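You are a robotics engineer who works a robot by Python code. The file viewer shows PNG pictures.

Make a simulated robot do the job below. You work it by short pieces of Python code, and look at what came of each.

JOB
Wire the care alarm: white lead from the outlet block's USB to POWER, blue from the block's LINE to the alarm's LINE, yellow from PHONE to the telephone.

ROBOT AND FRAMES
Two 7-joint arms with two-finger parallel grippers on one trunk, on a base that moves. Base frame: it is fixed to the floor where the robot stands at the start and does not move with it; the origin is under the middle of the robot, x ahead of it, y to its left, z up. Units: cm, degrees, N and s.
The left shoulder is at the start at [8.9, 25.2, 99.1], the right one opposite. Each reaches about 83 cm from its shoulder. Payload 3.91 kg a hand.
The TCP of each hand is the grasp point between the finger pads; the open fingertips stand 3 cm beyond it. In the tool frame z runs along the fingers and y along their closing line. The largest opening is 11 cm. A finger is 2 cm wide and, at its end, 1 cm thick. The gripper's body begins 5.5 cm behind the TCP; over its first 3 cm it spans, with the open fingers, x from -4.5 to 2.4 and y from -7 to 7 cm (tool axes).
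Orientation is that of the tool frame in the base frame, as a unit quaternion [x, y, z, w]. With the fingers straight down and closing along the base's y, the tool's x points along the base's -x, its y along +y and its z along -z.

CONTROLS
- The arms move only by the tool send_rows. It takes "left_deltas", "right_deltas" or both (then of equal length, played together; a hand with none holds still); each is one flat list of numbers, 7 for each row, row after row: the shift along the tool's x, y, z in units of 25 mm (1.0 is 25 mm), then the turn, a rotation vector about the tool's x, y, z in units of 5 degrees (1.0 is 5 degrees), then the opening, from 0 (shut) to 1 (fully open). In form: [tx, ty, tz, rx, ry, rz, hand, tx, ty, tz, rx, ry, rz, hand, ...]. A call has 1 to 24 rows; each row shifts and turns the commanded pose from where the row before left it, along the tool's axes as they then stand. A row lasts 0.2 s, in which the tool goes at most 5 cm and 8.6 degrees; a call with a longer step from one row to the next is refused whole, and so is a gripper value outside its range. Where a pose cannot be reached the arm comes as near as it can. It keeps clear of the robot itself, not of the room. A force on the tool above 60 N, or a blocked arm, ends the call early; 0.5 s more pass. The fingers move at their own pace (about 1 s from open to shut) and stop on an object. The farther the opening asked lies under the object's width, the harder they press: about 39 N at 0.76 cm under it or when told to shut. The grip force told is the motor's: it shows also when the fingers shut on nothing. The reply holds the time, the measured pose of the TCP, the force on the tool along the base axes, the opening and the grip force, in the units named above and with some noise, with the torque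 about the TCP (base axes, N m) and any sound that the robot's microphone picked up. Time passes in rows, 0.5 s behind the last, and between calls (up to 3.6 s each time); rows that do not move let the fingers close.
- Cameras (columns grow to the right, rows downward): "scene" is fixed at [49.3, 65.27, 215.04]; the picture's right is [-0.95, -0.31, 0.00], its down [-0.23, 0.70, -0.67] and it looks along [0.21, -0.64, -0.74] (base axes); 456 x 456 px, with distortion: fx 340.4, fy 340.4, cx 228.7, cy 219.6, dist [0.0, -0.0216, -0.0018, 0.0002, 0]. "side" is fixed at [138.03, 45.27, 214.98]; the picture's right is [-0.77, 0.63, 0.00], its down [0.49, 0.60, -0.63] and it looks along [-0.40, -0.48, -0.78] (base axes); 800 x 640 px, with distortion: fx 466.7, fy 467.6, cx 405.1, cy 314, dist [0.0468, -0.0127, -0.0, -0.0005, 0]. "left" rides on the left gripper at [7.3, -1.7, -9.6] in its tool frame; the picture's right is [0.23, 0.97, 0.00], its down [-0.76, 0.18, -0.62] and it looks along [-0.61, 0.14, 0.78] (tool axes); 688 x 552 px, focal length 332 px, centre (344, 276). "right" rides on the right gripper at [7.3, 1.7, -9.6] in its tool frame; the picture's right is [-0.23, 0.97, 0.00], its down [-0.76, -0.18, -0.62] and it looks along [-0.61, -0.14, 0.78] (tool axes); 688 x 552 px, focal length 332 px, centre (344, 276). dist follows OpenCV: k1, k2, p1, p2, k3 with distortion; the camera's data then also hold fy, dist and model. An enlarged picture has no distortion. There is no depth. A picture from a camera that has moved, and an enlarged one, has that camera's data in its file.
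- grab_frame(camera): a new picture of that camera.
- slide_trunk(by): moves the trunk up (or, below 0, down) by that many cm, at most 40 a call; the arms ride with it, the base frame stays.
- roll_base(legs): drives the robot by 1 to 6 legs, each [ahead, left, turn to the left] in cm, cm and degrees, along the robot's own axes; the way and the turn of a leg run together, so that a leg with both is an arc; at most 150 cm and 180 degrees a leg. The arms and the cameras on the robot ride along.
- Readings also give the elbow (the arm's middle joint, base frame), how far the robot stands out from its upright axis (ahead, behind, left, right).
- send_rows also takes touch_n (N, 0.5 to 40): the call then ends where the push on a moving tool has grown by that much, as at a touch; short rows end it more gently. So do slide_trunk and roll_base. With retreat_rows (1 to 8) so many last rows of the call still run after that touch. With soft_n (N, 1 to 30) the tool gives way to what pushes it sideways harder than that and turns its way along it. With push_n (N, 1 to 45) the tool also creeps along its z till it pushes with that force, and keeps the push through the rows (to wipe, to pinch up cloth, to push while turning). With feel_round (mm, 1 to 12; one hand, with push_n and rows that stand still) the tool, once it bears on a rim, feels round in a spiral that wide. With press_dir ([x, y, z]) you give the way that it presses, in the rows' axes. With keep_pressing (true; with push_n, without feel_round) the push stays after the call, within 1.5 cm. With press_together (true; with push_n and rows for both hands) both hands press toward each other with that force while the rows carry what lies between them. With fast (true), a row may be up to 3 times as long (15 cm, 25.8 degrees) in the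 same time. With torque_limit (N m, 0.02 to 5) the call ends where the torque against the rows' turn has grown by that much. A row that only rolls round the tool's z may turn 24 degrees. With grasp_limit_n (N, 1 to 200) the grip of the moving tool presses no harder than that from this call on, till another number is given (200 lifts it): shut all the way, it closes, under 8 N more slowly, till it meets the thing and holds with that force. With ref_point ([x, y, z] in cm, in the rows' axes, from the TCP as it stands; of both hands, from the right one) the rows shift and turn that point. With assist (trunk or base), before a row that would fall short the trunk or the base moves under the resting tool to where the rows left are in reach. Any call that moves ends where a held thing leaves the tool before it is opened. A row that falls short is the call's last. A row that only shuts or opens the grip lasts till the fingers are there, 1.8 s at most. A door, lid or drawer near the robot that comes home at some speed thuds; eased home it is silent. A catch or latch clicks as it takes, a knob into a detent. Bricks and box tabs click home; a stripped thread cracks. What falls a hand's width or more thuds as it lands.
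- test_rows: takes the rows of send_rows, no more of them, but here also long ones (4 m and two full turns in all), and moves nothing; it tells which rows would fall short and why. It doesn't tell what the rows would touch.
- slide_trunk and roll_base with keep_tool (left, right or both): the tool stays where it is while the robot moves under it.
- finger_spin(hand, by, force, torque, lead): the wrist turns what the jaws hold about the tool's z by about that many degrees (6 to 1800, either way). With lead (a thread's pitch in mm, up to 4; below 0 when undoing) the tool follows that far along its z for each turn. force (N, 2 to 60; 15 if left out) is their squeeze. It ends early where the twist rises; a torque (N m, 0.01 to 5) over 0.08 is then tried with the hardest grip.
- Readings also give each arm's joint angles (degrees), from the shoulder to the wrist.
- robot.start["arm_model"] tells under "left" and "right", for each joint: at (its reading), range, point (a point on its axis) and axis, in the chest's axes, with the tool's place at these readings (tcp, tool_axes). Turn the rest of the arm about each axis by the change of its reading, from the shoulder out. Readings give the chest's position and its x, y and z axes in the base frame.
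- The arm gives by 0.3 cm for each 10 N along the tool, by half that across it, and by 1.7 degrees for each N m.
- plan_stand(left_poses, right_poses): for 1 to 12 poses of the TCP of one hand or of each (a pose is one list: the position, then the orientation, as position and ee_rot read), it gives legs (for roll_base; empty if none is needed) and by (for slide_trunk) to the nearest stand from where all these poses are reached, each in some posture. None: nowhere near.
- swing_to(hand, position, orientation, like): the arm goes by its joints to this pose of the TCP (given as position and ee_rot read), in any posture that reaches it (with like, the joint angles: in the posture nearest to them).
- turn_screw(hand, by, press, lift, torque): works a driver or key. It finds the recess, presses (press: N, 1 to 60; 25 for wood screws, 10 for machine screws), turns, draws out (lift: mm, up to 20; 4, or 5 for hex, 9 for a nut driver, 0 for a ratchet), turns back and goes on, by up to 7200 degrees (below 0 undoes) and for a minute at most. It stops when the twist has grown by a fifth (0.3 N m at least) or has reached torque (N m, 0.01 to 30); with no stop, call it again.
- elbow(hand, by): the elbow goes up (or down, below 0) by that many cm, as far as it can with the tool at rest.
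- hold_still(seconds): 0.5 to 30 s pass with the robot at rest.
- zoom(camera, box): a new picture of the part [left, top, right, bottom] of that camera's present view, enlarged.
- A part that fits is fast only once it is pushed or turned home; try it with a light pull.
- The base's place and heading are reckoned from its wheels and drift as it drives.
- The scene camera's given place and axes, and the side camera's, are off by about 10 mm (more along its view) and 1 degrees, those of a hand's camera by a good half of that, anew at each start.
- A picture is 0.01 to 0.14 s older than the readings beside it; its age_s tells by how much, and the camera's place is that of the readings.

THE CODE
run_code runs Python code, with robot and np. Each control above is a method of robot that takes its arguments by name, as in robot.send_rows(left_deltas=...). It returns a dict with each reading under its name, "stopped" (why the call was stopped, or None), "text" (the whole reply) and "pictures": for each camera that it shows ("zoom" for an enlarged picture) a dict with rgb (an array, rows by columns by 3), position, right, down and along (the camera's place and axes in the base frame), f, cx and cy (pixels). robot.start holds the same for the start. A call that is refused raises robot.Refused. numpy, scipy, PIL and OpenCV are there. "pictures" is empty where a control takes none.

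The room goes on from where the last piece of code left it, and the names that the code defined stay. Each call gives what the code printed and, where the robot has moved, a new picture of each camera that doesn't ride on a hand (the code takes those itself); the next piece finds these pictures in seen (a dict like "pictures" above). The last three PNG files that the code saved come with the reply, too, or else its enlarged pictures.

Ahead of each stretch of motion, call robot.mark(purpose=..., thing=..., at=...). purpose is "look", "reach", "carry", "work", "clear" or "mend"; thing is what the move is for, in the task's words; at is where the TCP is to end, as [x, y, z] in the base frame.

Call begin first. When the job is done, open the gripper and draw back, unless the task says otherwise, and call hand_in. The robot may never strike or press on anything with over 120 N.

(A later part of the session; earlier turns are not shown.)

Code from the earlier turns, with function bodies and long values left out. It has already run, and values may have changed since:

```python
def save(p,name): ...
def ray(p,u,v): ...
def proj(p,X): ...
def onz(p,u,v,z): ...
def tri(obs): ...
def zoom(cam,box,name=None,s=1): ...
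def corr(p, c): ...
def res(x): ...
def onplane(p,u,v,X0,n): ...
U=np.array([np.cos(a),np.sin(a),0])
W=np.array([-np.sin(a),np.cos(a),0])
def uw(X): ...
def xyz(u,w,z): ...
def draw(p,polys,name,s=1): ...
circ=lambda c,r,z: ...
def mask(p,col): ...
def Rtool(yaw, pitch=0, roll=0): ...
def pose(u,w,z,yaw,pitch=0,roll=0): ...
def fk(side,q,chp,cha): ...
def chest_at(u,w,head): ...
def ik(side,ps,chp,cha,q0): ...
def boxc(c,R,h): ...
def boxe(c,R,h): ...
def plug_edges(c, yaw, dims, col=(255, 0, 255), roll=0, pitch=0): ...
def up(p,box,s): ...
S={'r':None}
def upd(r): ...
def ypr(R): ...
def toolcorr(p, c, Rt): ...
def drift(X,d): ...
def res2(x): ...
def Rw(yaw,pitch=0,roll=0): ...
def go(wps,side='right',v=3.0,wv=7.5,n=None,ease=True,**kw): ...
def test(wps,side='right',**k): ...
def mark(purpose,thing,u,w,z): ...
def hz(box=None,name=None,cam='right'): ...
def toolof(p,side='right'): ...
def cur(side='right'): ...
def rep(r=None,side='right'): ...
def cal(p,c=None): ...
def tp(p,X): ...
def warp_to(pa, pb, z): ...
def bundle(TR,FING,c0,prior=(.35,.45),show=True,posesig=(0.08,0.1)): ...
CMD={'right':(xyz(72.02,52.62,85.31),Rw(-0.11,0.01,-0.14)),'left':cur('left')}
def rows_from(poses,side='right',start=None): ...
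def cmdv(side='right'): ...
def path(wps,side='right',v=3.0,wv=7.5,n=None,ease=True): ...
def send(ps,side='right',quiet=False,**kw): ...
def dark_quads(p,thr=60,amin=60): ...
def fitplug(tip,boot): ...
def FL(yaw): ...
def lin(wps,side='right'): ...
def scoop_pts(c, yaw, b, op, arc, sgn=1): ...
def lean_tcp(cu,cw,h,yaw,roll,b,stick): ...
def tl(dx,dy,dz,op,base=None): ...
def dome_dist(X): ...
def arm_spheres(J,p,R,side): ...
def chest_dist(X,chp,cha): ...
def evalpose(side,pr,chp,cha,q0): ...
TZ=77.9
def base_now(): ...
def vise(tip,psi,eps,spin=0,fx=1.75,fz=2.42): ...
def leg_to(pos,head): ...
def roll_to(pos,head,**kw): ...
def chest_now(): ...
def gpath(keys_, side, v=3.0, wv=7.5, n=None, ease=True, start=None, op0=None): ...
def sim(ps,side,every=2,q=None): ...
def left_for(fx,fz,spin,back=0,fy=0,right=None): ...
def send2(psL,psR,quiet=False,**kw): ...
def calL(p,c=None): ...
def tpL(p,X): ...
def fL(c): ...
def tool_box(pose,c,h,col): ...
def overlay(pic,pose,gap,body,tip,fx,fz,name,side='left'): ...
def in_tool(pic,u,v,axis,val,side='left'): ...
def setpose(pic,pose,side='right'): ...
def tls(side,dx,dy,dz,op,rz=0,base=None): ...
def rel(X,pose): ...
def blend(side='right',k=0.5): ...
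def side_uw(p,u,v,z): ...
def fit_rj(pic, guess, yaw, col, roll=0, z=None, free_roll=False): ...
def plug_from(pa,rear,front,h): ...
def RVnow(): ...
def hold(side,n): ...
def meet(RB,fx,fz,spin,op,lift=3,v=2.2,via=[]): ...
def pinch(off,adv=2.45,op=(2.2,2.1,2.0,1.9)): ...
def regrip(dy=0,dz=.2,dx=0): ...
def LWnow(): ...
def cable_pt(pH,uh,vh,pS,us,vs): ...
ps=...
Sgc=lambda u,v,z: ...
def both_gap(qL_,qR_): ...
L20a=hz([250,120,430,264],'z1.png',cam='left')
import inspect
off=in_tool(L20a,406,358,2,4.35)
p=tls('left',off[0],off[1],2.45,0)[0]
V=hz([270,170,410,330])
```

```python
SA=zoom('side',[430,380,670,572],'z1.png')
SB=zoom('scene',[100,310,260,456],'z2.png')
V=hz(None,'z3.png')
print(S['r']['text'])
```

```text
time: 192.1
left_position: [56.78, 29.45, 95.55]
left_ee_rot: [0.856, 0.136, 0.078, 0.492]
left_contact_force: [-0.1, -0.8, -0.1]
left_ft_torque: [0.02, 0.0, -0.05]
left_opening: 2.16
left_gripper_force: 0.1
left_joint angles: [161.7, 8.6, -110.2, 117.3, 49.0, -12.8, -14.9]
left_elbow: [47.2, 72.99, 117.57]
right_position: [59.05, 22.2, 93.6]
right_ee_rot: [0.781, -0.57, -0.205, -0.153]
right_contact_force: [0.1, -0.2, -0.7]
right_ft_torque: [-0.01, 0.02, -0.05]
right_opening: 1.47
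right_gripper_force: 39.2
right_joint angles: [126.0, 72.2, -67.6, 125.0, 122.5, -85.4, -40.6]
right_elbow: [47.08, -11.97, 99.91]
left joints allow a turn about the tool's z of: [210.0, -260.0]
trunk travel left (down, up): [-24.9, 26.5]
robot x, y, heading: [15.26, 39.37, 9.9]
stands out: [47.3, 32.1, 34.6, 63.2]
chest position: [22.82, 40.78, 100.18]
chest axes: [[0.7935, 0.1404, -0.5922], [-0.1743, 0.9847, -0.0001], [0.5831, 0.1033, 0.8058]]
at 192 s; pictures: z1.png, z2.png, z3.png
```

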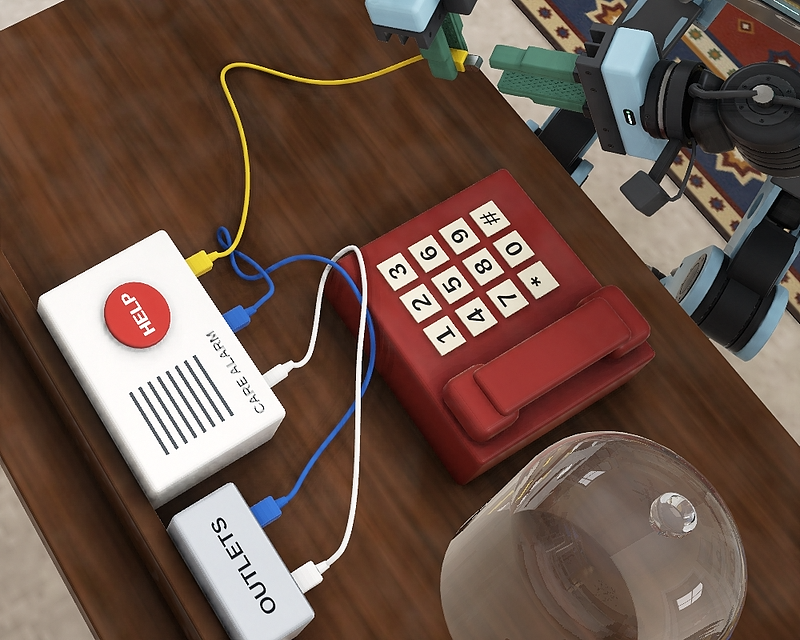

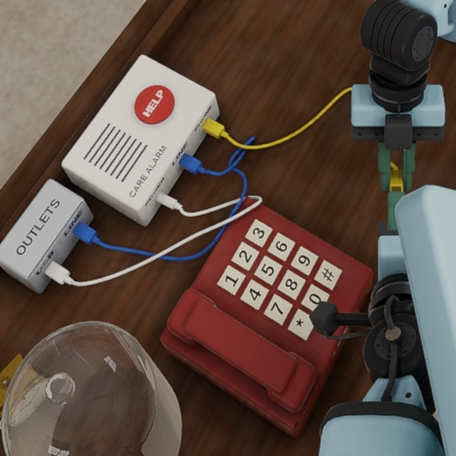

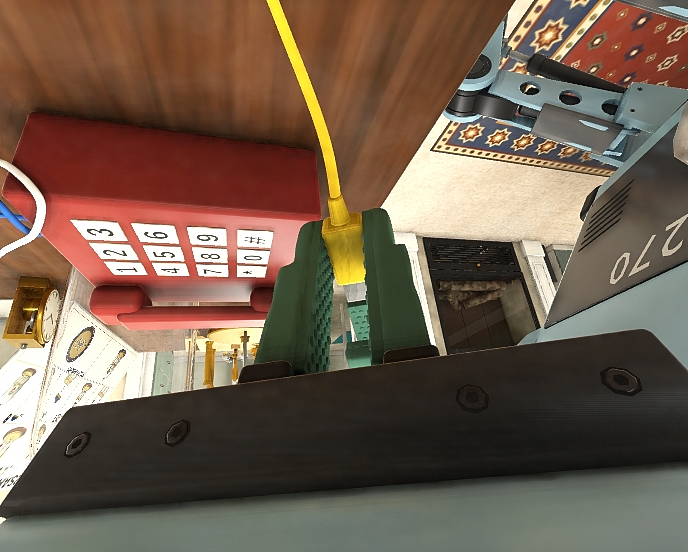

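```python
psR=path([[50.5,35.5,92,85,18,0,0],[47.5,41,88.5,45,5,0,0],[47.3,48,85.8,5,0,0,0],[47.6,50.8,84.5,0,0,0,0],[50.5,50.8,83.76,0,0,0,0]],'right')
qR=sim(psR,'right',3)
print(robot.test_rows(right_deltas=rows_from(psR[:24],'right'))['text'], len(psR))
```

```text
0 [53.5 32.9 93.5] err 0.0 q [127.  72. -68. 127. 121. -84. -35.] elbow [ 48.  -3. 100.] wrist [ 57.  25. 110.] dome 31.3 chest 13.9 low 93.1
3 [51.9 34.  92.9] err 0.0 q [130.  71. -69. 134. 113. -83. -13.] elbow [ 49.  -2. 101.] wrist [ 53.  27. 110.] dome 31.4 chest 10.9 low 92.5
6 [50.2 35.8 91.8] err 0.0 q [134.  64. -72. 139. 106. -87.  16.] elbow [ 51.   1. 102.] wrist [ 49.  30. 110.] dome 30.6 chest 8.2 low 91.5
9 [48.4 38.4 90.1] err 0.0 q [136.  52. -78. 140. 102. -91.  47.] elbow [ 55.   6. 104.] wrist [ 47.  36. 109.] dome 28.3 chest 5.1 low 89.8
12 [47.5 41.5 88.3] err 0.0 q [137.  42. -83. 136. 101. -93.  73.] elbow [ 57.  12. 104.] wrist [ 46.  40. 107.] dome 25.6 chest 5.5 low 88.1
15 [47.3 44.5 87.1] err 0.0 q [137.  35. -87. 130. 102. -92.  95.] elbow [ 58.  15. 105.] wrist [ 47.  44. 106.] dome 23.2 chest 6.5 low 86.9
18 [47.3 48.3 85.7] err 0.0 q [136.  29. -89. 124. 100. -90. 112.] elbow [ 58.  19. 104.] wrist [ 47.  48. 105.] dome 20.0 chest 8.1 low 85.5
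21 [50.5 50.8 83.8] err 0.0 q [134.  26. -92. 116.  97. -89. 111.] elbow [ 58.  21. 103.] wrist [ 50.  51. 103.] dome 15.8 chest 10.9 low 83.6
right hand would fall short: row 11, 12, 13, 14, 15, 16, 17, 18, 19, 20, 21, 22 (row 11: the arm would meet the other arm; short by 0.8 cm and 4.0 degrees; the last pose is in reach with the trunk moved by 10.0 cm; with assist the robot looks for a place from which the rows are in reach) 22
at 192 s; pictures: scene, side
```

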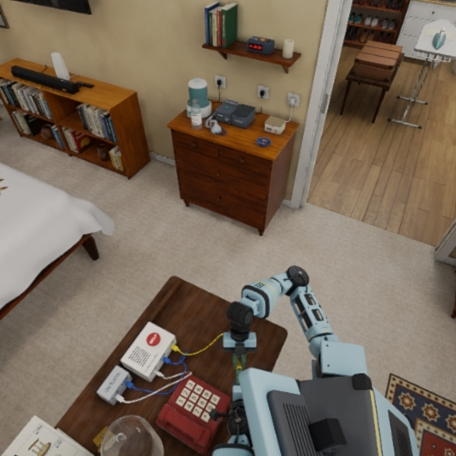

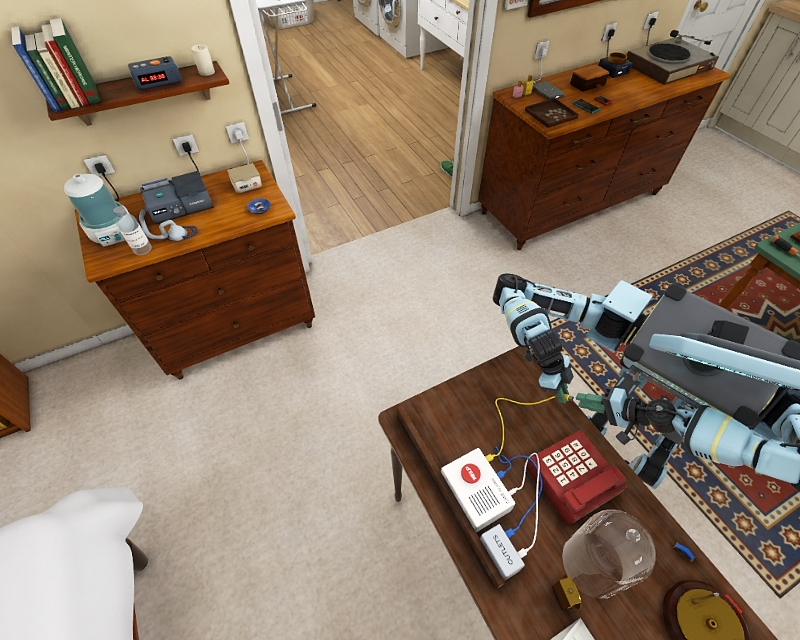

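```python
chp,cha=chest_now()
def fine_pts(p,R,side):
    sg=1 if side=='right' else -1
    pts=[]
    for x in np.linspace(-4.5,2.4,4):
        for y in np.linspace(-7,7,8):
            for z in (-5.5,-8.5): pts.append([x,y,z])
    for dx in (-1.8,1.8):
        for dy in (-2,2):
            for dz in(-1.8,1.0): pts.append([8.1+dx*.7,sg*1.9+dy,-10.6+dz])
    return p+R.apply(np.array(pts))
def lpath(u,w,yaw,pitch=0,roll=0,z=96):
    return gpath([(xyz(53,49,99),Rw(-115,15,30),1),(xyz(u,w,z),Rw(yaw,pitch,roll),0)],'left')
qL0=np.array(S['r']['left_joint angles'],float)
res=[]
PR=fine_pts(psR[-1][0],psR[-1][1],'right')
for u in (62.5,64,65.5,67):
  for yaw in (-60,-75,-90,-105):
    for pitch in (0,-8,8):
     for roll in (0,10,-10):
      q=qL0
      for p,R,o in lpath(u,57.2,yaw,pitch,roll)[::3]+[(xyz(u,57.2,91.4),Rw(yaw,pitch,roll),0)]:
          q,e,J=ik('left',np.r_[p,R.as_quat()],chp,cha,np.array(q,float))
      C,rad=arm_spheres(J,p,R.as_matrix(),'left')
      PL=fine_pts(p,R,'left')
      d=min((dome_dist(C)-rad).min(),dome_dist(PL).min())
      g=both_gap(q,qR)
      g2=np.linalg.norm(PL[:,None]-PR[None],axis=-1).min()
      res.append((round(min(d,g[0]+.5,g2),1),u,yaw,pitch,roll,round(d,1),g,round(g2,1),round(e,1),np.round(q)))
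res.sort(key=lambda x:-x[0])
for r_ in res[:25]: print(r_)
```

```text
(np.float64(2.3), 62.5, -90, 8, 10, np.float64(3.2), (np.float64(1.8), 14, 13), np.float64(3.3), np.float64(0.0), array([ 154.,    6., -110.,   78.,  119.,  -68.,  -46.]))
(np.float64(2.2), 64, -75, 0, 0, np.float64(2.2), (np.float64(1.7), 11, 13), np.float64(4.9), np.float64(0.0), array([ 152.,   -6., -113.,   59.,  125.,  -83.,  -39.]))
(np.float64(2.2), 65.5, -75, 0, 0, np.float64(2.2), (np.float64(1.8), 11, 13), np.float64(5.6), np.float64(0.0), array([ 150.,   -8., -113.,   52.,  125.,  -85.,  -42.]))
(np.float64(2.1), 62.5, -75, 0, 0, np.float64(2.5), (np.float64(1.6), 11, 13), np.float64(4.6), np.float64(0.0), array([ 154.,   -3., -114.,   65.,  126.,  -81.,  -36.]))
(np.float64(2.1), 62.5, -90, 0, 0, np.float64(2.8), (np.float64(1.6), 11, 13), np.float64(4.7), np.float64(0.0), array([ 153.,   -3., -111.,   65.,  124.,  -83.,  -50.]))
(np.float64(2.0), 62.5, -75, 0, -10, np.float64(2.0), (np.float64(2.3), 11, 13), np.float64(5.9), np.float64(0.0), array([ 149.,   -7., -112.,   52.,  130.,  -93.,  -42.]))
(np.float64(2.0), 64, -75, 8, 10, np.float64(2.0), (np.float64(2.3), 14, 13), np.float64(3.1), np.float64(0.0), array([ 155.,    2., -113.,   75.,  120.,  -67.,  -32.]))
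(np.float64(2.0), 64, -90, 0, 10, np.float64(2.9), (np.float64(1.5), 11, 13), np.float64(3.6), np.float64(0.0), array([ 155.,   -1., -112.,   72.,  117.,  -73.,  -46.]))
(np.float64(1.9), 62.5, -90, 8, 0, np.float64(1.9), (np.float64(2.7), 16, 13), np.float64(4.6), np.float64(0.0), array([ 150.,    1., -108.,   67.,  125.,  -79.,  -51.]))
(np.float64(1.9), 64, -75, 0, -10, np.float64(1.9), (np.float64(2.0), 10, 13), np.float64(6.4), np.float64(0.0), array([ 147.,  -10., -112.,   44.,  129.,  -95.,  -45.]))
(np.float64(1.8), 64, -90, 8, 10, np.float64(1.8), (np.float64(3.0), 14, 13), np.float64(3.5), np.float64(0.0), array([ 152.,    4., -110.,   73.,  119.,  -69.,  -48.]))
(np.float64(1.7), 62.5, -75, 8, 0, np.float64(1.7), (np.float64(2.0), 16, 13), np.float64(4.3), np.float64(0.0), array([ 153.,    2., -111.,   69.,  127.,  -76.,  -36.]))
(np.float64(1.7), 65.5, -75, 8, 10, np.float64(1.7), (np.float64(2.6), 11, 13), np.float64(3.7), np.float64(0.0), array([ 154.,    0., -113.,   70.,  120.,  -68.,  -35.]))
(np.float64(1.7), 67, -75, 8, 10, np.float64(1.7), (np.float64(2.6), 11, 13), np.float64(4.7), np.float64(0.0), array([ 152.,   -2., -113.,   64.,  120.,  -70.,  -37.]))
(np.float64(1.6), 62.5, -60, 0, 0, np.float64(1.6), (np.float64(1.5), 16, 13), np.float64(4.6), np.float64(0.0), array([ 155.,   -4., -116.,   65.,  129.,  -80.,  -22.]))
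(np.float64(1.6), 62.5, -75, 8, 10, np.float64(2.5), (np.float64(1.1), 14, 13), np.float64(3.1), np.float64(0.0), array([ 157.,    4., -114.,   79.,  120.,  -66.,  -30.]))
(np.float64(1.6), 62.5, -105, 0, 10, np.float64(2.0), (np.float64(1.1), 14, 13), np.float64(3.5), np.float64(0.0), array([ 154.,    3., -110.,   77.,  116.,  -72.,  -58.]))
(np.float64(1.6), 64, -90, 0, 0, np.float64(1.6), (np.float64(1.7), 11, 13), np.float64(5.1), np.float64(0.0), array([ 151.,   -5., -111.,   59.,  123.,  -84.,  -53.]))
(np.float64(1.6), 65.5, -90, 0, 10, np.float64(1.6), (np.float64(1.5), 11, 13), np.float64(4.3), np.float64(0.0), array([ 153.,   -2., -112.,   66.,  117.,  -74.,  -48.]))
(np.float64(1.5), 67, -75, 0, 10, np.float64(2.5), (np.float64(1.0), 11, 13), np.float64(5.1), np.float64(0.0), array([ 153.,   -7., -115.,   59.,  119.,  -76.,  -37.]))
(np.float64(1.4), 62.5, -60, -8, -10, np.float64(1.4), (np.float64(1.0), 10, 13), np.float64(6.3), np.float64(0.0), array([ 149.,  -12., -116.,   46.,  132.,  -98.,  -30.]))
(np.float64(1.4), 62.5, -90, 0, -10, np.float64(1.4), (np.float64(1.7), 11, 13), np.float64(6.0), np.float64(0.0), array([ 149.,   -8., -111.,   51.,  128.,  -95.,  -56.]))
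(np.float64(1.4), 64, -60, 8, 10, np.float64(1.4), (np.float64(1.7), 13, 13), np.float64(3.0), np.float64(0.0), array([ 158.,    0., -117.,   75.,  121.,  -66.,  -17.]))
(np.float64(1.4), 64, -75, 8, 0, np.float64(1.4), (np.float64(3.1), 16, 13), np.float64(4.5), np.float64(0.0), array([ 151.,   -1., -111.,   64.,  127.,  -77.,  -39.]))
(np.float64(1.4), 65.5, -75, 0, 10, np.float64(2.5), (np.float64(0.9), 11, 13), np.float64(4.1), np.float64(0.0), array([ 155.,   -5., -115.,   65.,  119.,  -74.,  -34.]))
at 192 s; pictures: none, as the robot has not moved
```

```python
def sim2(psL,psR,every=2):
    chp,cha=chest_now(); ql=np.array(S['r']['left_joint angles'],float); qr=np.array(S['r']['right_joint angles'],float)
    for i,((p,R,o),(p2,R2,o2)) in enumerate(zip(psL,psR)):
        ql,e,J=ik('left',np.r_[p,R.as_quat()],chp,cha,ql); qr,e2,J2=ik('right',np.r_[p2,R2.as_quat()],chp,cha,qr)
        C,rad=arm_spheres(J,p,R.as_matrix(),'left'); PL=fine_pts(p,R,'left')
        if i%every==0 or i==len(psL)-1:
            print(i,np.round(uw(p),1),np.round(uw(p2),1),'e %.1f %.1f'%(e,e2),'dome %.1f %.1f'%((dome_dist(C)-rad).min(),dome_dist(PL).min()),'gap',both_gap(ql,qr)[0],'Lel',np.round(uw(J[3])),'Lwr',np.round(uw(J[5])),np.round(ql))
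    return ql,qr
LH=(63.3,57.0,-80,2,4)
psL=gpath([(xyz(52,45,98.5),Rw(-135,6,42),1.5),(xyz(57,52.5,98),Rw(-100,4,17),.4),(xyz(LH[0],LH[1],93.2),Rw(*LH[2:]),0)],'left',n=20)
print(len(psL))
pr=path([[50.5,35.5,92,85,18,0,0],[47.8,40.5,88.5,45,5,0,0],[47.3,46,86.3,10,0,0,0]],'right',n=len(psL)-3)
print(len(pr))
pr=hold('right',len(psL)-len(pr))+pr
ql,qr=sim2(psL,pr)
print(robot.test_rows(left_deltas=rows_from(psL,'left'),right_deltas=rows_from(pr,'right'))['text'])
# all the way to the seated pose
tL=psL[1::2]+[(xyz(LH[0],LH[1],91.4),Rw(*LH[2:]),0)]*4
tR=pr[1::2]+lin([[47.5,49,85,0,0,0,0],[48.5,50.8,83.8,0,0,0,0],[50,50.8,83.8,0,0,0,0],[51.2,50.8,83.8,0,0,0,0]])
print(robot.test_rows(left_deltas=rows_from(tL,'left'),right_deltas=rows_from(tR,'right'))['text'])
_=sim2(tL,tR,4)
```

```text
20
17
0 [50.7 40.1 96. ] [53.9 32.6 93.6] e 0.0 0.0 dome 16.3 16.7 gap 6.6 Lel [ 31.  79. 120.] Lwr [ 43.  54. 106.] [ 167.    8. -114.  117.   54.   -9.  -14.]
2 [51.1 42.3 97.4] [53.9 32.6 93.6] e 0.0 0.0 dome 15.4 16.1 gap 8.6 Lel [ 31.  81. 120.] Lwr [ 43.  55. 109.] [ 167.   11. -109.  115.   95.  -18.  -51.]
4 [51.8 44.5 98.4] [52.8 33.3 93.3] e 0.0 0.0 dome 14.5 15.2 gap 8.8 Lel [ 30.  82. 119.] Lwr [ 44.  55. 112.] [ 165.   13. -105.  112.  107.  -31.  -60.]
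6 [52.7 46.5 98.5] [51.6 34.3 92.7] e 0.0 0.0 dome 13.9 14.6 gap 8.7 Lel [ 30.  82. 120.] Lwr [ 45.  55. 113.] [ 167.   12. -106.  109.  112.  -38.  -57.]
8 [53.7 48.3 98.4] [50.4 35.7 91.9] e 0.0 0.0 dome 13.5 13.8 gap 8.5 Lel [ 30.  81. 121.] Lwr [ 46.  55. 114.] [ 169.   11. -107.  105.  116.  -44.  -53.]
10 [54.8 50.  98.3] [49.2 37.3 90.7] e 0.0 0.0 dome 13.1 13.1 gap 7.5 Lel [ 30.  79. 121.] Lwr [ 48.  55. 115.] [ 170.    9. -109.  100.  120.  -51.  -50.]
12 [56.2 51.6 98.1] [48.2 39.2 89.3] e 0.0 0.0 dome 12.4 12.3 gap 5.9 Lel [ 31.  78. 121.] Lwr [ 50.  55. 116.] [ 170.    6. -111.   94.  124.  -58.  -47.]
14 [57.9 53.3 97.6] [47.7 41.3 88.1] e 0.0 0.0 dome 11.2 10.9 gap 5.5 Lel [ 32.  77. 121.] Lwr [ 53.  55. 116.] [ 169.    3. -113.   87.  127.  -64.  -45.]
16 [60.1 55.  96. ] [47.4 43.3 87.2] e 0.0 0.0 dome 8.2 7.5 gap 6.0 Lel [ 33.  76. 119.] Lwr [ 57.  56. 115.] [ 165.    0. -116.   79.  129.  -69.  -44.]
18 [62.3 56.4 94. ] [47.3 45.2 86.6] e 0.0 0.0 dome 5.1 4.3 gap 6.4 Lel [ 35.  74. 117.] Lwr [ 60.  57. 113.] [ 161.   -3. -118.   70.  131.  -73.  -43.]
19 [63.3 57.  93.2] [47.3 46.  86.3] e 0.0 0.0 dome 3.8 3.1 gap 6.0 Lel [ 36.  74. 116.] Lwr [ 62.  57. 112.] [ 159.   -4. -119.   66.  132.  -75.  -43.]
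every row is in reach
every row is in reach
0 [50.9 41.2 96.7] [53.9 32.6 93.6] e 0.0 0.0 dome 15.8 16.4 gap 7.5 Lel [ 30.  79. 121.] Lwr [ 43.  54. 108.] [ 170.    8. -114.  116.   79.  -10.  -35.]
4 [54.2 49.1 98.4] [49.8 36.4 91.4] e 0.0 0.0 dome 13.3 13.4 gap 8.2 Lel [ 30.  80. 121.] Lwr [ 47.  55. 115.] [ 169.   10. -107.  103.  117.  -48.  -51.]
8 [61.3 55.7 95. ] [47.4 44.3 86.9] e 0.0 0.0 dome 6.6 5.8 gap 6.3 Lel [ 34.  75. 118.] Lwr [ 59.  57. 114.] [ 163.   -1. -116.   75.  129.  -72.  -43.]
12 [63.3 57.  91.4] [50.  50.8 83.8] e 0.0 0.0 dome 3.5 3.0 gap 1.8 Lel [ 36.  74. 115.] Lwr [ 62.  57. 110.] [ 157.   -4. -119.   67.  130.  -74.  -42.]
13 [63.3 57.  91.4] [51.2 50.8 83.8] e 0.0 0.0 dome 3.5 3.0 gap 1.5 Lel [ 36.  74. 115.] Lwr [ 62.  57. 110.] [ 157.   -4. -119.   67.  130.  -74.  -42.]
at 192 s; pictures: scene, side
```

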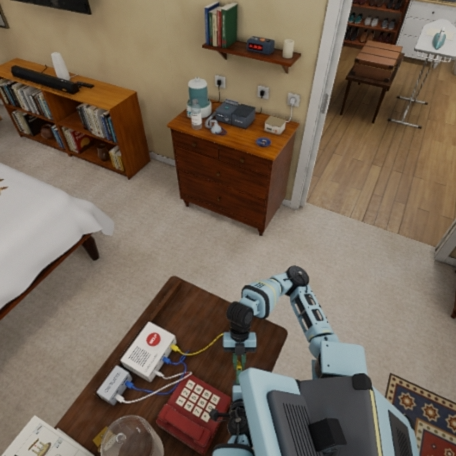

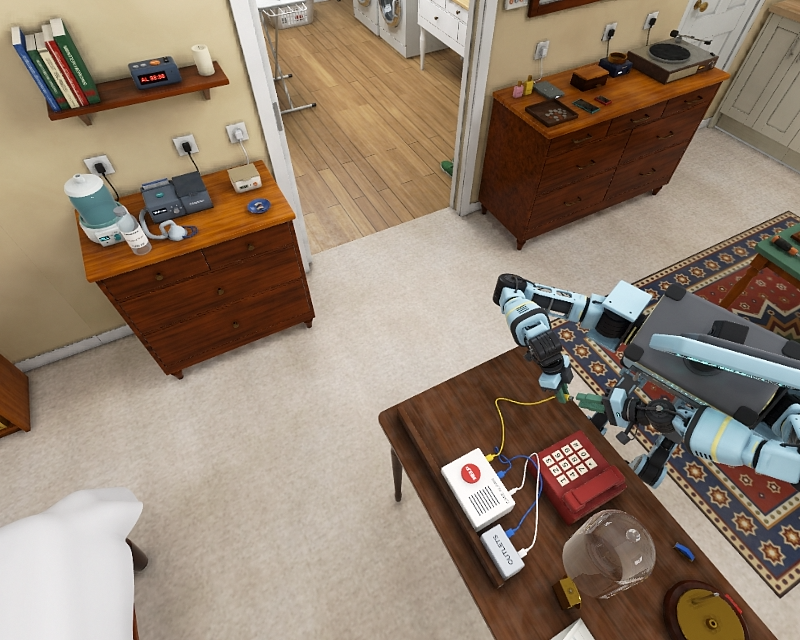

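```python
mark('carry','yellow plug to the telephone socket; left hand goes to steady the telephone',47.3,46,86.3)
r=send2(psL,pr)
V1=hz(None,'z1.png'); VL=hz(None,'z2.png','left')
SA=zoom('side',[480,380,720,572],'z3.png')
```

```text
t 196.6 stop None | uwz [63.47 57.14 93.27] ypr [-80.3    1.93   3.87] F [-0.06  0.29  0.2 ] T [-0.01 -0.03  0.01] open 0.0 grip 13.0 elbow [ 37.97  76.85 110.28] q [146.3, 0.3, -97.6, 65.8, 109.5, -87.9, -36.4]
    read [63.44 57.16 93.3 ] cmd [ 63.3  57.   93.2 -80.    2.    4. ]
t 196.6 stop None | uwz [47.55 45.99 86.23] ypr [ 9.74  0.37 -0.35] F [ 0.64 -0.18  0.4 ] T [ 0.02  0.   -0.02] open 1.47 grip 38.9 elbow [ 57.85  16.78 104.02] q [135.5, 32.6, -87.7, 127.5, 100.4, -91.5, 106.1]
    read [47.55 46.11 86.23] cmd [47.3 46.  86.3 10.   0.   0. ]
at 197 s; pictures: scene, side, z1.png, z2.png, z3.png
```

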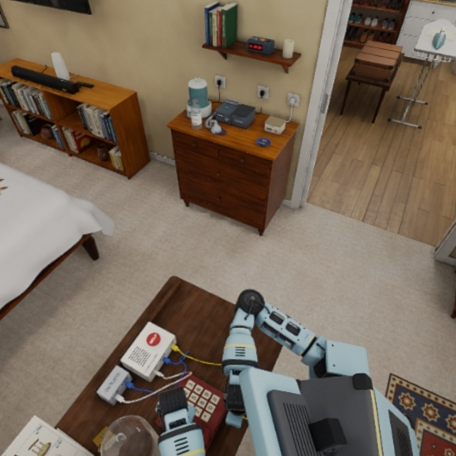

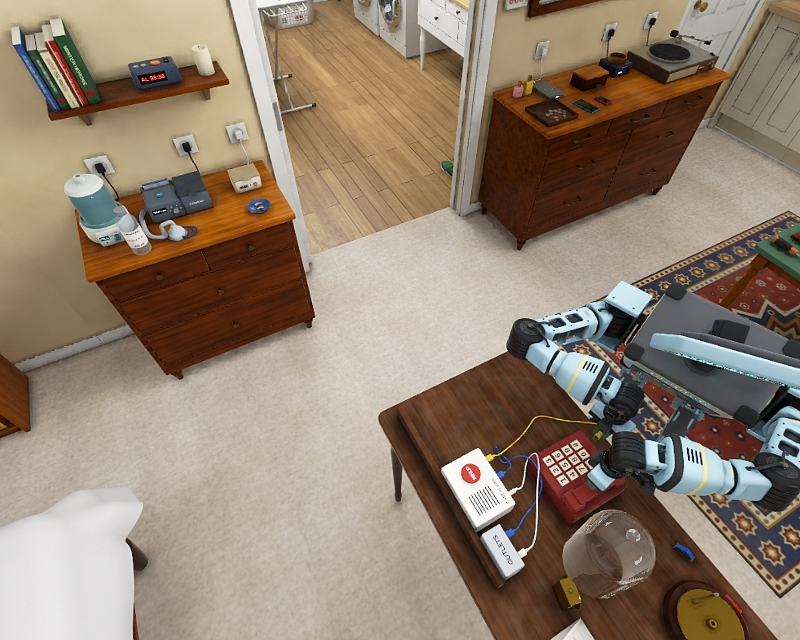

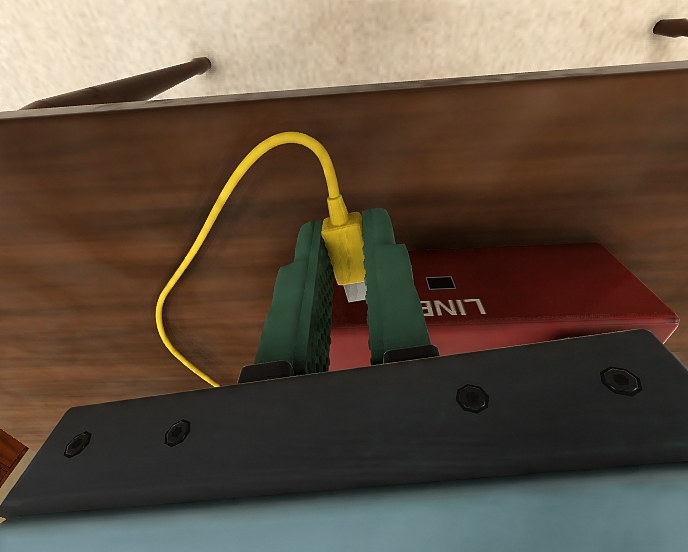

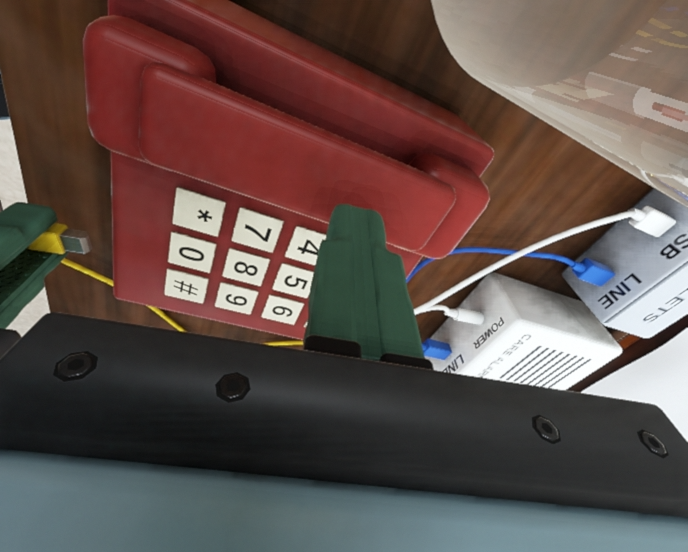

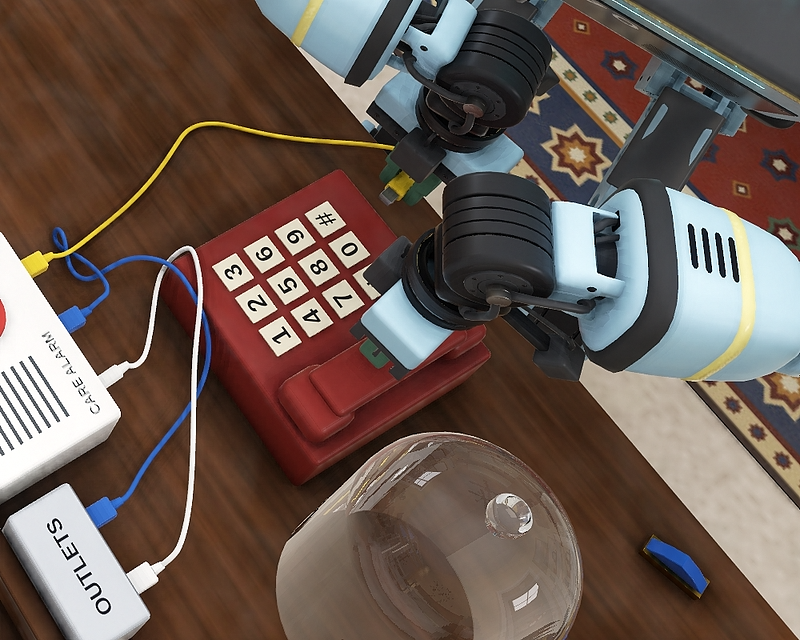

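```python
Z1=hz([400,235,490,325],'z1.png')
print(dark_quads(Z1,70,300))
Z2=hz([320,220,688,360],'z2.png')
c=cal(V1)
for px in [(412,252),(500,247),(598,242)]:
    print('bottom edge',px,uw(onz(c,*px,TZ)))
for px in [(332,327),(420,324),(678,319)]:
    print('top edge',px,uw(onz(c,*px,84.3)))
cl=calL(VL)
for px in [(152,63),(452,185),(420,250),(141,160)]:
    print('bar',px,uw(onz(cl,*px,88.3)))
for px in [(114,297),(111,152),(300,335)]:
    print('top',px,uw(onz(cl,*px,84.3)))
```

```text
[([316.6, 294.0], 9665, [[402, 322], [378, 259], [234, 265], [252, 328]])]
bottom edge (412, 252) [52.45 49.73 77.9 ]
bottom edge (500, 247) [52.44 55.15 77.9 ]
bottom edge (598, 242) [52.47 61.03 77.9 ]
top edge (332, 327) [52.07 44.95 84.3 ]
top edge (420, 324) [52.12 49.15 84.3 ]
top edge (678, 319) [52.54 61.02 84.3 ]
bar (152, 63) [55.34 59.46 88.3 ]
bar (452, 185) [67.52 59.55 88.3 ]
bar (420, 250) [68.08 55.95 88.3 ]
bar (141, 160) [55.1  55.79 88.3 ]
top (114, 297) [52.27 42.4  84.3 ]
top (111, 152) [52.3  53.39 84.3 ]
top (300, 335) [65.8  42.72 84.3 ]
at 197 s; pictures: z1.png, z2.png
```

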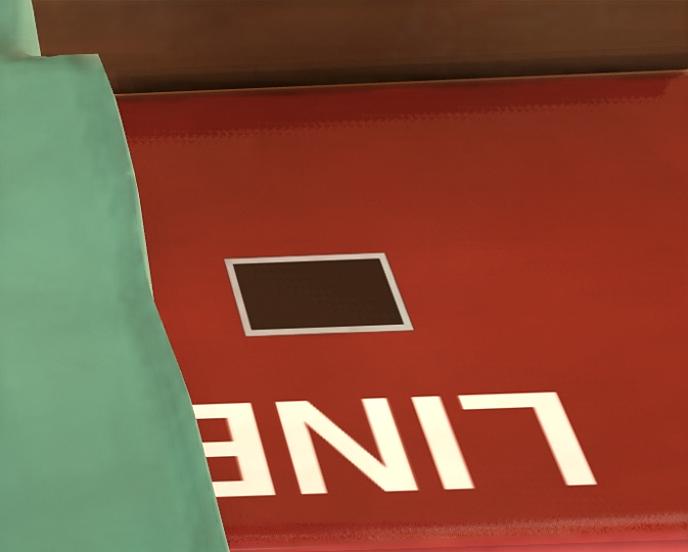

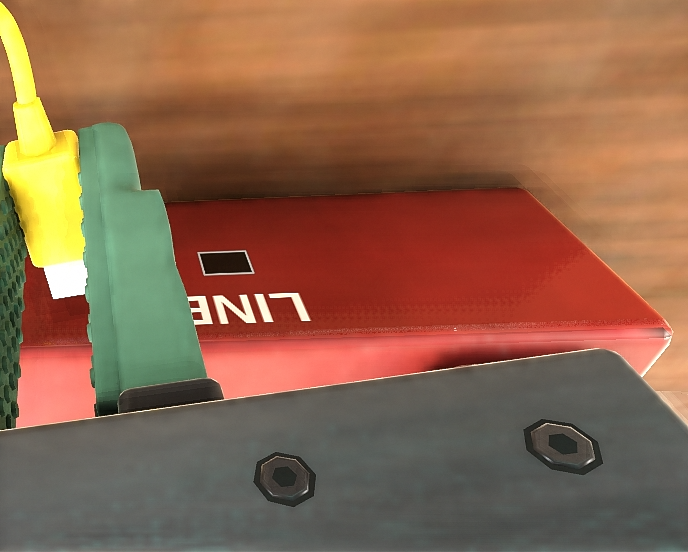

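```python
c=cal(Z1)
def onu(c,px,py,u0):
    o,d=ray(c,px,py); o=uw(o); d=uw(d); return o+d*(u0-o[0])/d[0]
inner=[(232.5,264),(379,258.5),(403,323.5),(251.5,329.5)]
for u0 in (52.1,52.25,52.4):
    P=np.array([onu(c,*p,u0) for p in inner]); print(u0,P.round(2).tolist(),P.mean(0).round(2),'w',round((P[1,1]+P[2,1]-P[0,1]-P[3,1])/2,3),'h',round((P[2,2]+P[3,2]-P[0,2]-P[1,2])/2,3))
c2=cal(Z2)
for px in [(170,202),(340,195),(515,187)]: print(uw(onz(c2,*px,TZ)),uw(onz(c2,*px,TZ+.15)))
for px in [(30,346),(230,339),(450,333),(660,327)]: print(uw(onz(c2,*px,84.0)))
```

```text
52.1 [[52.1, 50.07, 80.95], [52.1, 51.37, 80.98], [52.1, 51.36, 81.87], [52.1, 50.07, 81.85]] [52.1  50.72 81.41] w 1.289 h 0.892
52.25 [[52.25, 50.12, 80.77], [52.25, 51.43, 80.8], [52.25, 51.42, 81.7], [52.25, 50.12, 81.68]] [52.25 50.77 81.24] w 1.306 h 0.903
52.4 [[52.4, 50.16, 80.59], [52.4, 51.49, 80.62], [52.4, 51.48, 81.53], [52.4, 50.16, 81.51]] [52.4  50.82 81.06] w 1.322 h 0.914
[52.33 49.66 77.9 ] [52.22 49.63 78.05]
[52.42 55.26 77.9 ] [52.32 55.19 78.05]
[52.49 60.88 77.9 ] [52.38 60.76 78.05]
[52.44 45.1  84.  ]
[52.5  50.33 84.  ]
[52.63 55.93 84.  ]
[52.75 61.12 84.  ]
at 197 s; pictures: none, as the robot has not moved
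```

```python
mark('work','telephone: left hand holds it still',63.3,57.2,91.3)
r=send([(xyz(63.3,57.2,z),Rw(*LH[2:]),0) for z in (92.6,92.1,91.7,91.4,91.15,90.9,90.65)],'left',touch_n=4)
if r['stopped']:
    r=send(hold('left',4),'left',push_n=12,keep_pressing=True)
VL=hz(None,'z2.png','left')
```

```text
t 198.5 stop stopped in row 7 (left hand): the force on the tool changed by as much as was asked; the commanded pose now lies on the row's line, as far along as the tool got | uwz [63.37 57.19 91.42] ypr [-80.37   1.88   3.96] F [ 0.84 -0.66  1.4 ] T [0.01 0.03 0.05] open 0.0 grip 13.3 elbow [ 38.05  77.1  109.84] q [146.0, 0.6, -99.5, 67.4, 109.6, -85.4, -35.8]
   >> ["stopped in row 7 (left hand): the force on the tool changed by as much as was asked; the commanded pose now lies on the row's line, as far along as the tool got"]
    read [63.29 57.22 91.46] cmd [ 63.37  57.19  91.42 -80.37   1.88   3.96]
t 199.4 stop None | uwz [63.32 57.16 91.47] ypr [-80.28   1.93   4.09] F [ 1.19 -0.39 12.1 ] T [ 0.08  0.05 -0.02] open 0.0 grip 13.6 elbow [ 37.9   77.15 109.46] q [145.9, 0.6, -99.4, 67.4, 109.3, -85.4, -35.8]
    read [63.29 57.22 91.43] cmd [ 63.32  57.16  91.47 -80.28   1.93   4.09]
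at 199 s; pictures: scene, side, z2.png
```

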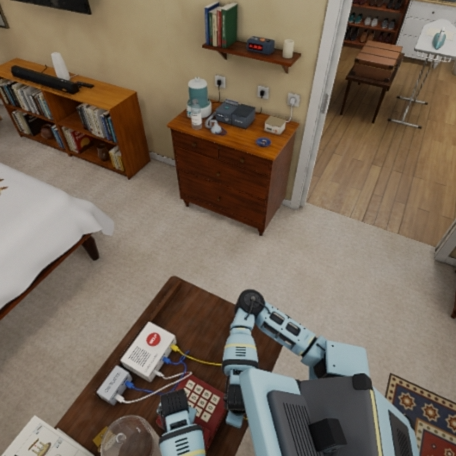

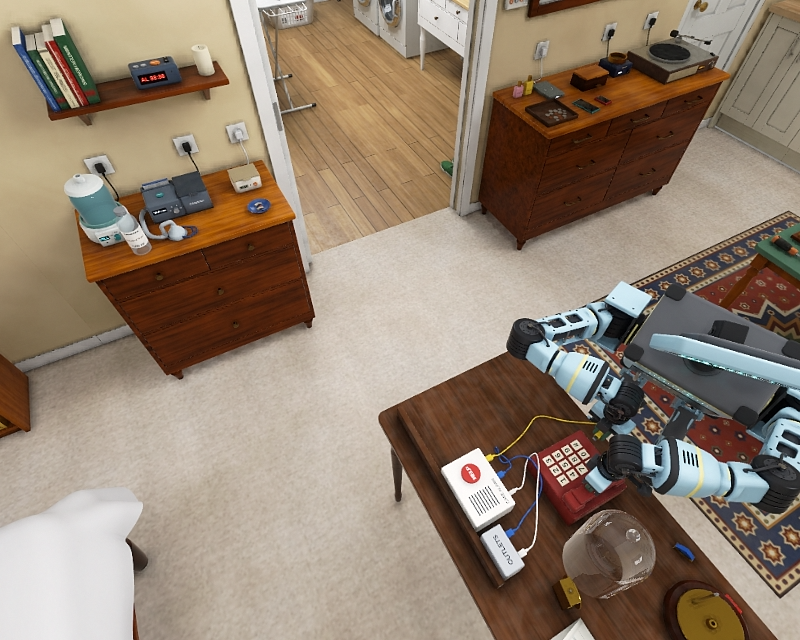

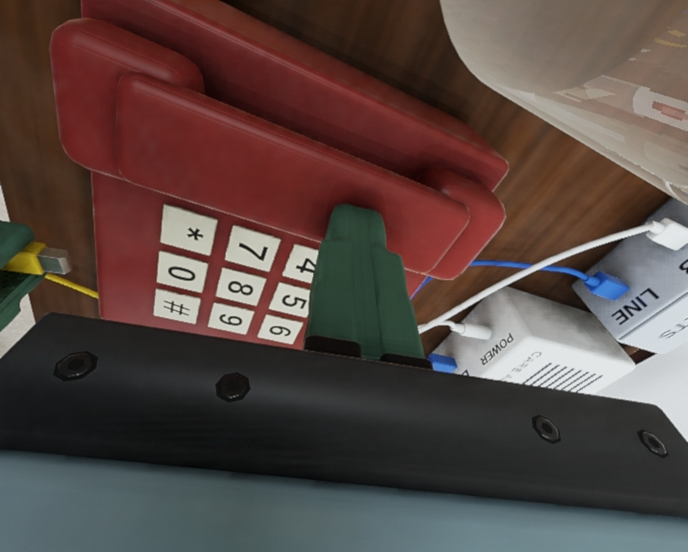

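```python
blend('right',.7); print(cmdv())
mark('carry','yellow plug to the telephone socket',48.68,50.75,83.75)
r=go([[47.7,49.3,84.7,2,0,0,0],[48.62,50.75,83.76,-0.5,0,0,0]],v=1.2,touch_n=5)
rep(r,'left')
Z=hz([310,250,400,330],'z1.png'); print(dark_quads(Z,70,300))
V=hz(None,'z2.png')
```

```text
[47.43 46.02 86.28 10.    0.    0.  ]
t 202.2 stop None | uwz [48.69 50.7  83.71] ypr [-0.52  0.34 -0.15] F [ 0.14  0.33 -0.7 ] T [-0.03 -0.01  0.04] open 1.47 grip 39.0 elbow [ 58.6   21.32 102.44] q [133.2, 25.2, -90.1, 119.0, 96.6, -89.8, 115.0]
    read [48.68 50.82 83.75] cmd [48.62 50.75 83.76 -0.5  -0.    0.  ]
t 202.2 stop None | uwz [63.31 57.15 91.47] ypr [-80.27   1.92   4.09] F [ 0.78 -0.36 11.9 ] T [0.07 0.07 0.01] open 0.0 grip 13.5 elbow [ 37.9   77.15 109.46] q [145.9, 0.6, -99.4, 67.4, 109.3, -85.4, -35.7]
[([377.3, 375.2], 4898, [[416, 342], [331, 356], [331, 407], [432, 391], [431, 375], [423, 372]])]
at 202 s; pictures: scene, side, z1.png, z2.png
```

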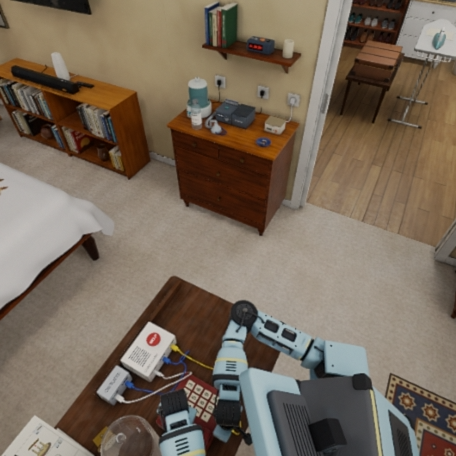

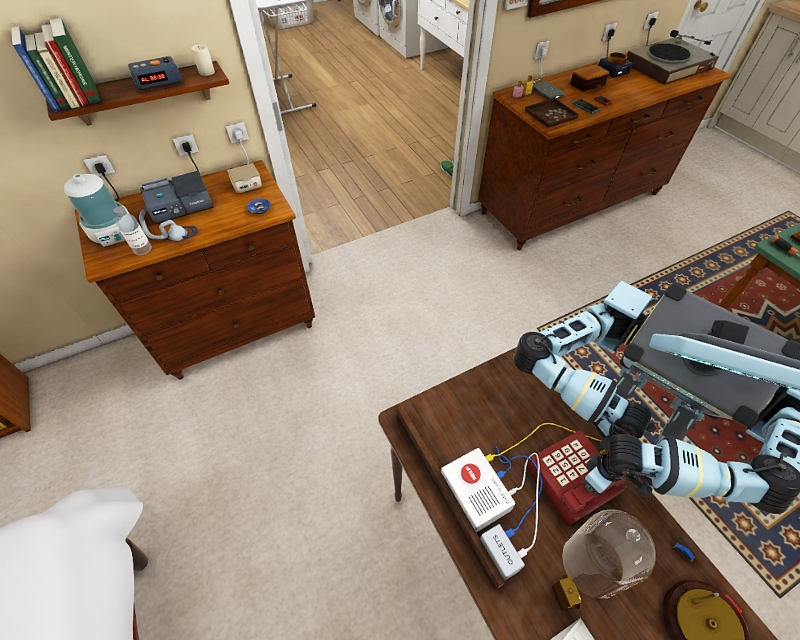

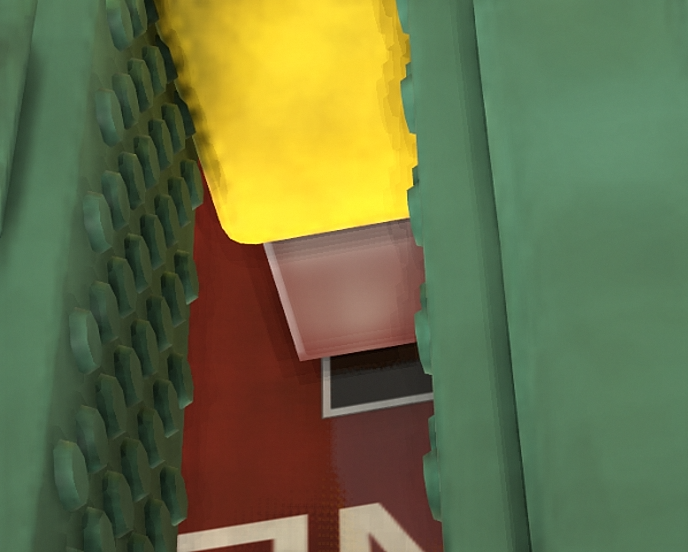

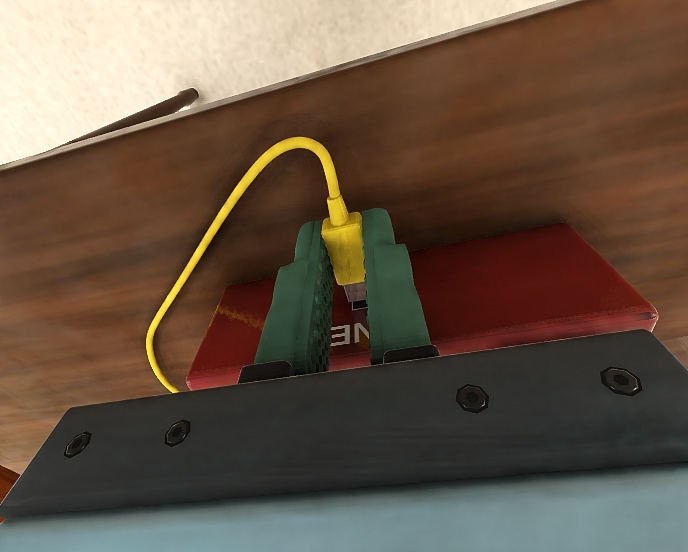

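```python
fz=2.32
print('corner',in_tool(Z,331,408,2,fz-0.455,'right'))
print('tip corner',in_tool(Z,301,360,2,fz-0.4,'right'), in_tool(Z,414,342,2,fz-0.4,'right'))
c=cal(Z); print(onu(c,331,408,52.1))
# triangulate the corner from both views
def tri(rs):
    A=np.zeros((3,3));b=np.zeros(3)
    for o,d in rs:
        d=d/np.linalg.norm(d);M=np.eye(3)-np.outer(d,d);A+=M;b+=M@o
    return np.linalg.solve(A,b)
X=tri([ray(cal(Z),331,408),ray(cal(Z1),251.5,329.5)]); print(uw(X))
t,R=toolof(Z); print(R.inv().apply(X-t))
```

```text
corner [-3.25 -0.51  1.87]
tip corner [-2.83 -0.61  1.92] [-2.85  0.14  1.92]
[52.1  50.13 81.7 ]
[52.21 50.11 81.65]
[-3.52 -0.55  2.08]
at 202 s; pictures: none, as the robot has not moved
```

```python
Z3=hz([390,200,670,340],'z1.png')
Z4=hz([310,290,400,362],'z2.png')
Z5=hz([170,270,330,400],'z3.png')
```

```text
at 202 s; pictures: z1.png, z2.png, z3.png
```

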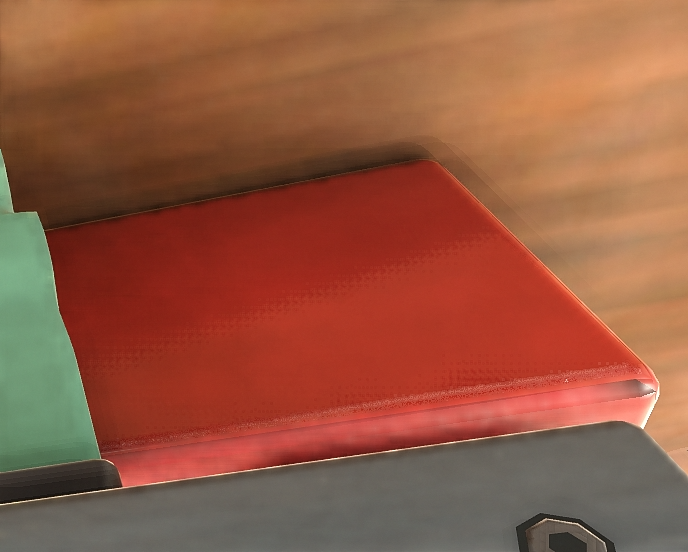

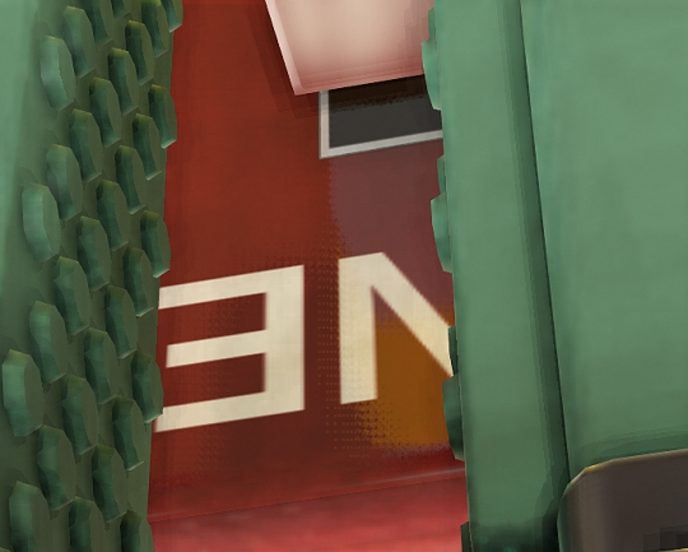

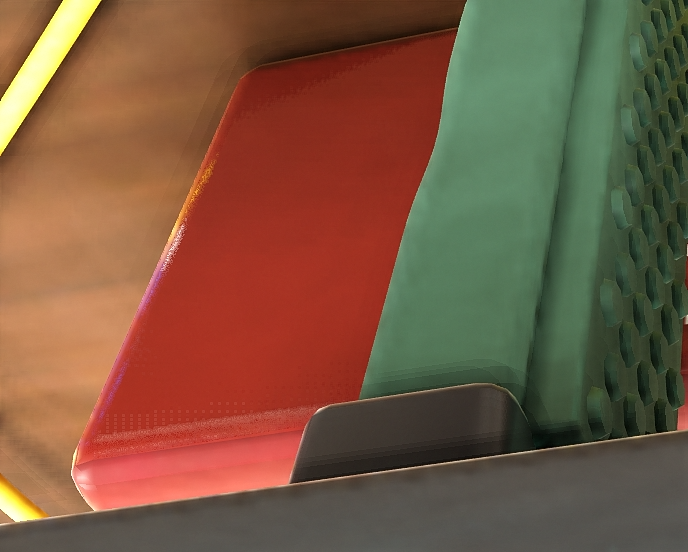

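```python
for px in [(50,230),(230,194),(420,158)]: print('bot',uw(onz(cal(Z3),*px,TZ+.15)))
for px in [(258,66),(450,30)]: print('bot',uw(onz(cal(Z5),*px,TZ+.15)))
pairs=[((247,403),(303.5,265)),((275,494),(305,409)),((276,402),(338,259)),((302,493),(341,405)),((327,492.5),(376,399)),((251.5,329.5),(327.5,148.5)),((246,336),(321,158))]
for a,b in pairs:
    X=tri([ray(cal(Z1),*a),ray(cal(Z4),*b)]); print(uw(X).round(2),'| on 52.1:',onu(cal(Z1),*a,52.1).round(2),onu(cal(Z4),*b,52.1).round(2))
print(uw(Z1['position']),uw(Z4['position']), uw(cal(Z1)['position']))
t,R=toolof(Z4)
print(uw(Z1['tcp']),ypr(Z1['Rt']),uw(toolof(Z1)[0]),ypr(toolof(Z1)[1]))
```

```text
bot [52.17 53.3  78.05]
bot [52.19 57.06 78.05]
bot [52.25 60.78 78.05]
bot [52.   42.85 78.05]
bot [52.05 45.63 78.05]
[52.3  49.92 82.49] | on 52.1: [52.1  49.86 82.76] [52.1  49.96 82.63]
[52.26 49.93 83.6 ] | on 52.1: [52.1  49.89 83.81] [52.1  49.96 83.68]
[52.23 50.14 82.56] | on 52.1: [52.1  50.1  82.76] [52.1  50.16 82.63]
[52.24 50.14 83.63] | on 52.1: [52.1  50.1  83.81] [52.1  50.16 83.7 ]
[52.24 50.34 83.63] | on 52.1: [52.1  50.29 83.82] [52.1  50.35 83.69]
[52.19 50.1  81.68] | on 52.1: [52.1  50.07 81.85] [52.1  50.11 81.71]
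[52.23 50.05 81.71] | on 52.1: [52.1  50.01 81.93] [52.1  50.07 81.78]
[39.99 46.49 95.77] [41.35 52.5  93.26] [40.2  46.52 95.21]
[47.55 45.99 86.23] [ 9.74  0.37 -0.35] [47.55 45.99 86.23] [ 9.74  0.37 -0.35]
at 202 s; pictures: none, as the robot has not moved
```

```python
mark('work','yellow plug into the telephone socket',50.4,50.82,83.68)
b=CMD['right']
ps=[tls('right',x,y,z,0,base=b) for x,y,z in [(-.15,.12,.05),(-.4,.12,.05),(-.75,.12,.05),(-1.1,.12,.05),(-1.45,.12,.05),(-1.75,.12,.05),(-2.0,.12,.05),(-2.15,.12,.05)]]
r=send(ps,touch_n=19); rep(r,'left')
Z=hz([290,220,420,340],'z1.png')
```

```text
Traceback (most recent call last):
  File "code114", line 1, in <module>
    mark('work','yellow plug into the telephone socket',50.4,50.82,83.68)
    ~~~~^^^^^^^^^^^^^^^^^^^^^^^^^^^^^^^^^^^^^^^^^^^^^^^^^^^^^^^^^^^^^^^^^
  File "code16", line 37, in mark
    def mark(purpose,thing,u,w,z): robot.mark(purpose=purpose,thing=thing,at=[round(float(v),1) for v in xyz(u,w,z)])
                                                                                                         ~~~^^^^^^^
  File "code7", line 6, in xyz
    def xyz(u,w,z): return u*U+w*W+z*Z
                                   ~^~
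TypeError: unsupported operand type(s) for *: 'float' and 'dict'
at 202 s; pictures: none, as the robot has not moved
```

```python
Zp=Z; Z=np.array([0,0,1.]); print(xyz(0,0,1),U,W)
mark('work','yellow plug into the telephone socket',50.4,50.82,83.68)
b=CMD['right']
ps=[tls('right',x,y,z,0,base=b) for x,y,z in [(-.15,.12,.05),(-.4,.12,.05),(-.75,.12,.05),(-1.1,.12,.05),(-1.45,.12,.05),(-1.75,.12,.05),(-2.0,.12,.05),(-2.15,.12,.05)]]
r=send(ps,touch_n=19); rep(r,'left')
Zq=hz([290,220,420,340],'z1.png')
```

```text
[0. 0. 1.] [ 0.98 -0.18  0.  ] [0.18 0.98 0.  ]
t 204.0 stop None | uwz [50.35 50.72 83.66] ypr [-0.23 -0.26 -0.24] F [-12.61   1.61   0.2 ] T [0.03 0.29 0.01] open 1.47 grip 39.3 elbow [ 58.6   21.06 102.46] q [132.7, 25.9, -90.0, 115.9, 96.8, -90.2, 110.9]
   >> ['heard: snap']
    read [50.23 50.97 83.73] cmd [50.77 50.85 83.71 -0.5  -0.    0.  ]
t 204.0 stop None | uwz [63.37 57.23 91.46] ypr [-80.24   1.96   4.26] F [ 3.65 -1.56 12.2 ] T [ 0.08 -0.   -0.05] open 0.0 grip 13.2 elbow [ 38.05  77.06 109.75] q [145.8, 0.6, -99.4, 67.4, 109.2, -85.2, -35.7]
   >> ['heard: snap']
at 204 s; pictures: scene, side, z1.png
```

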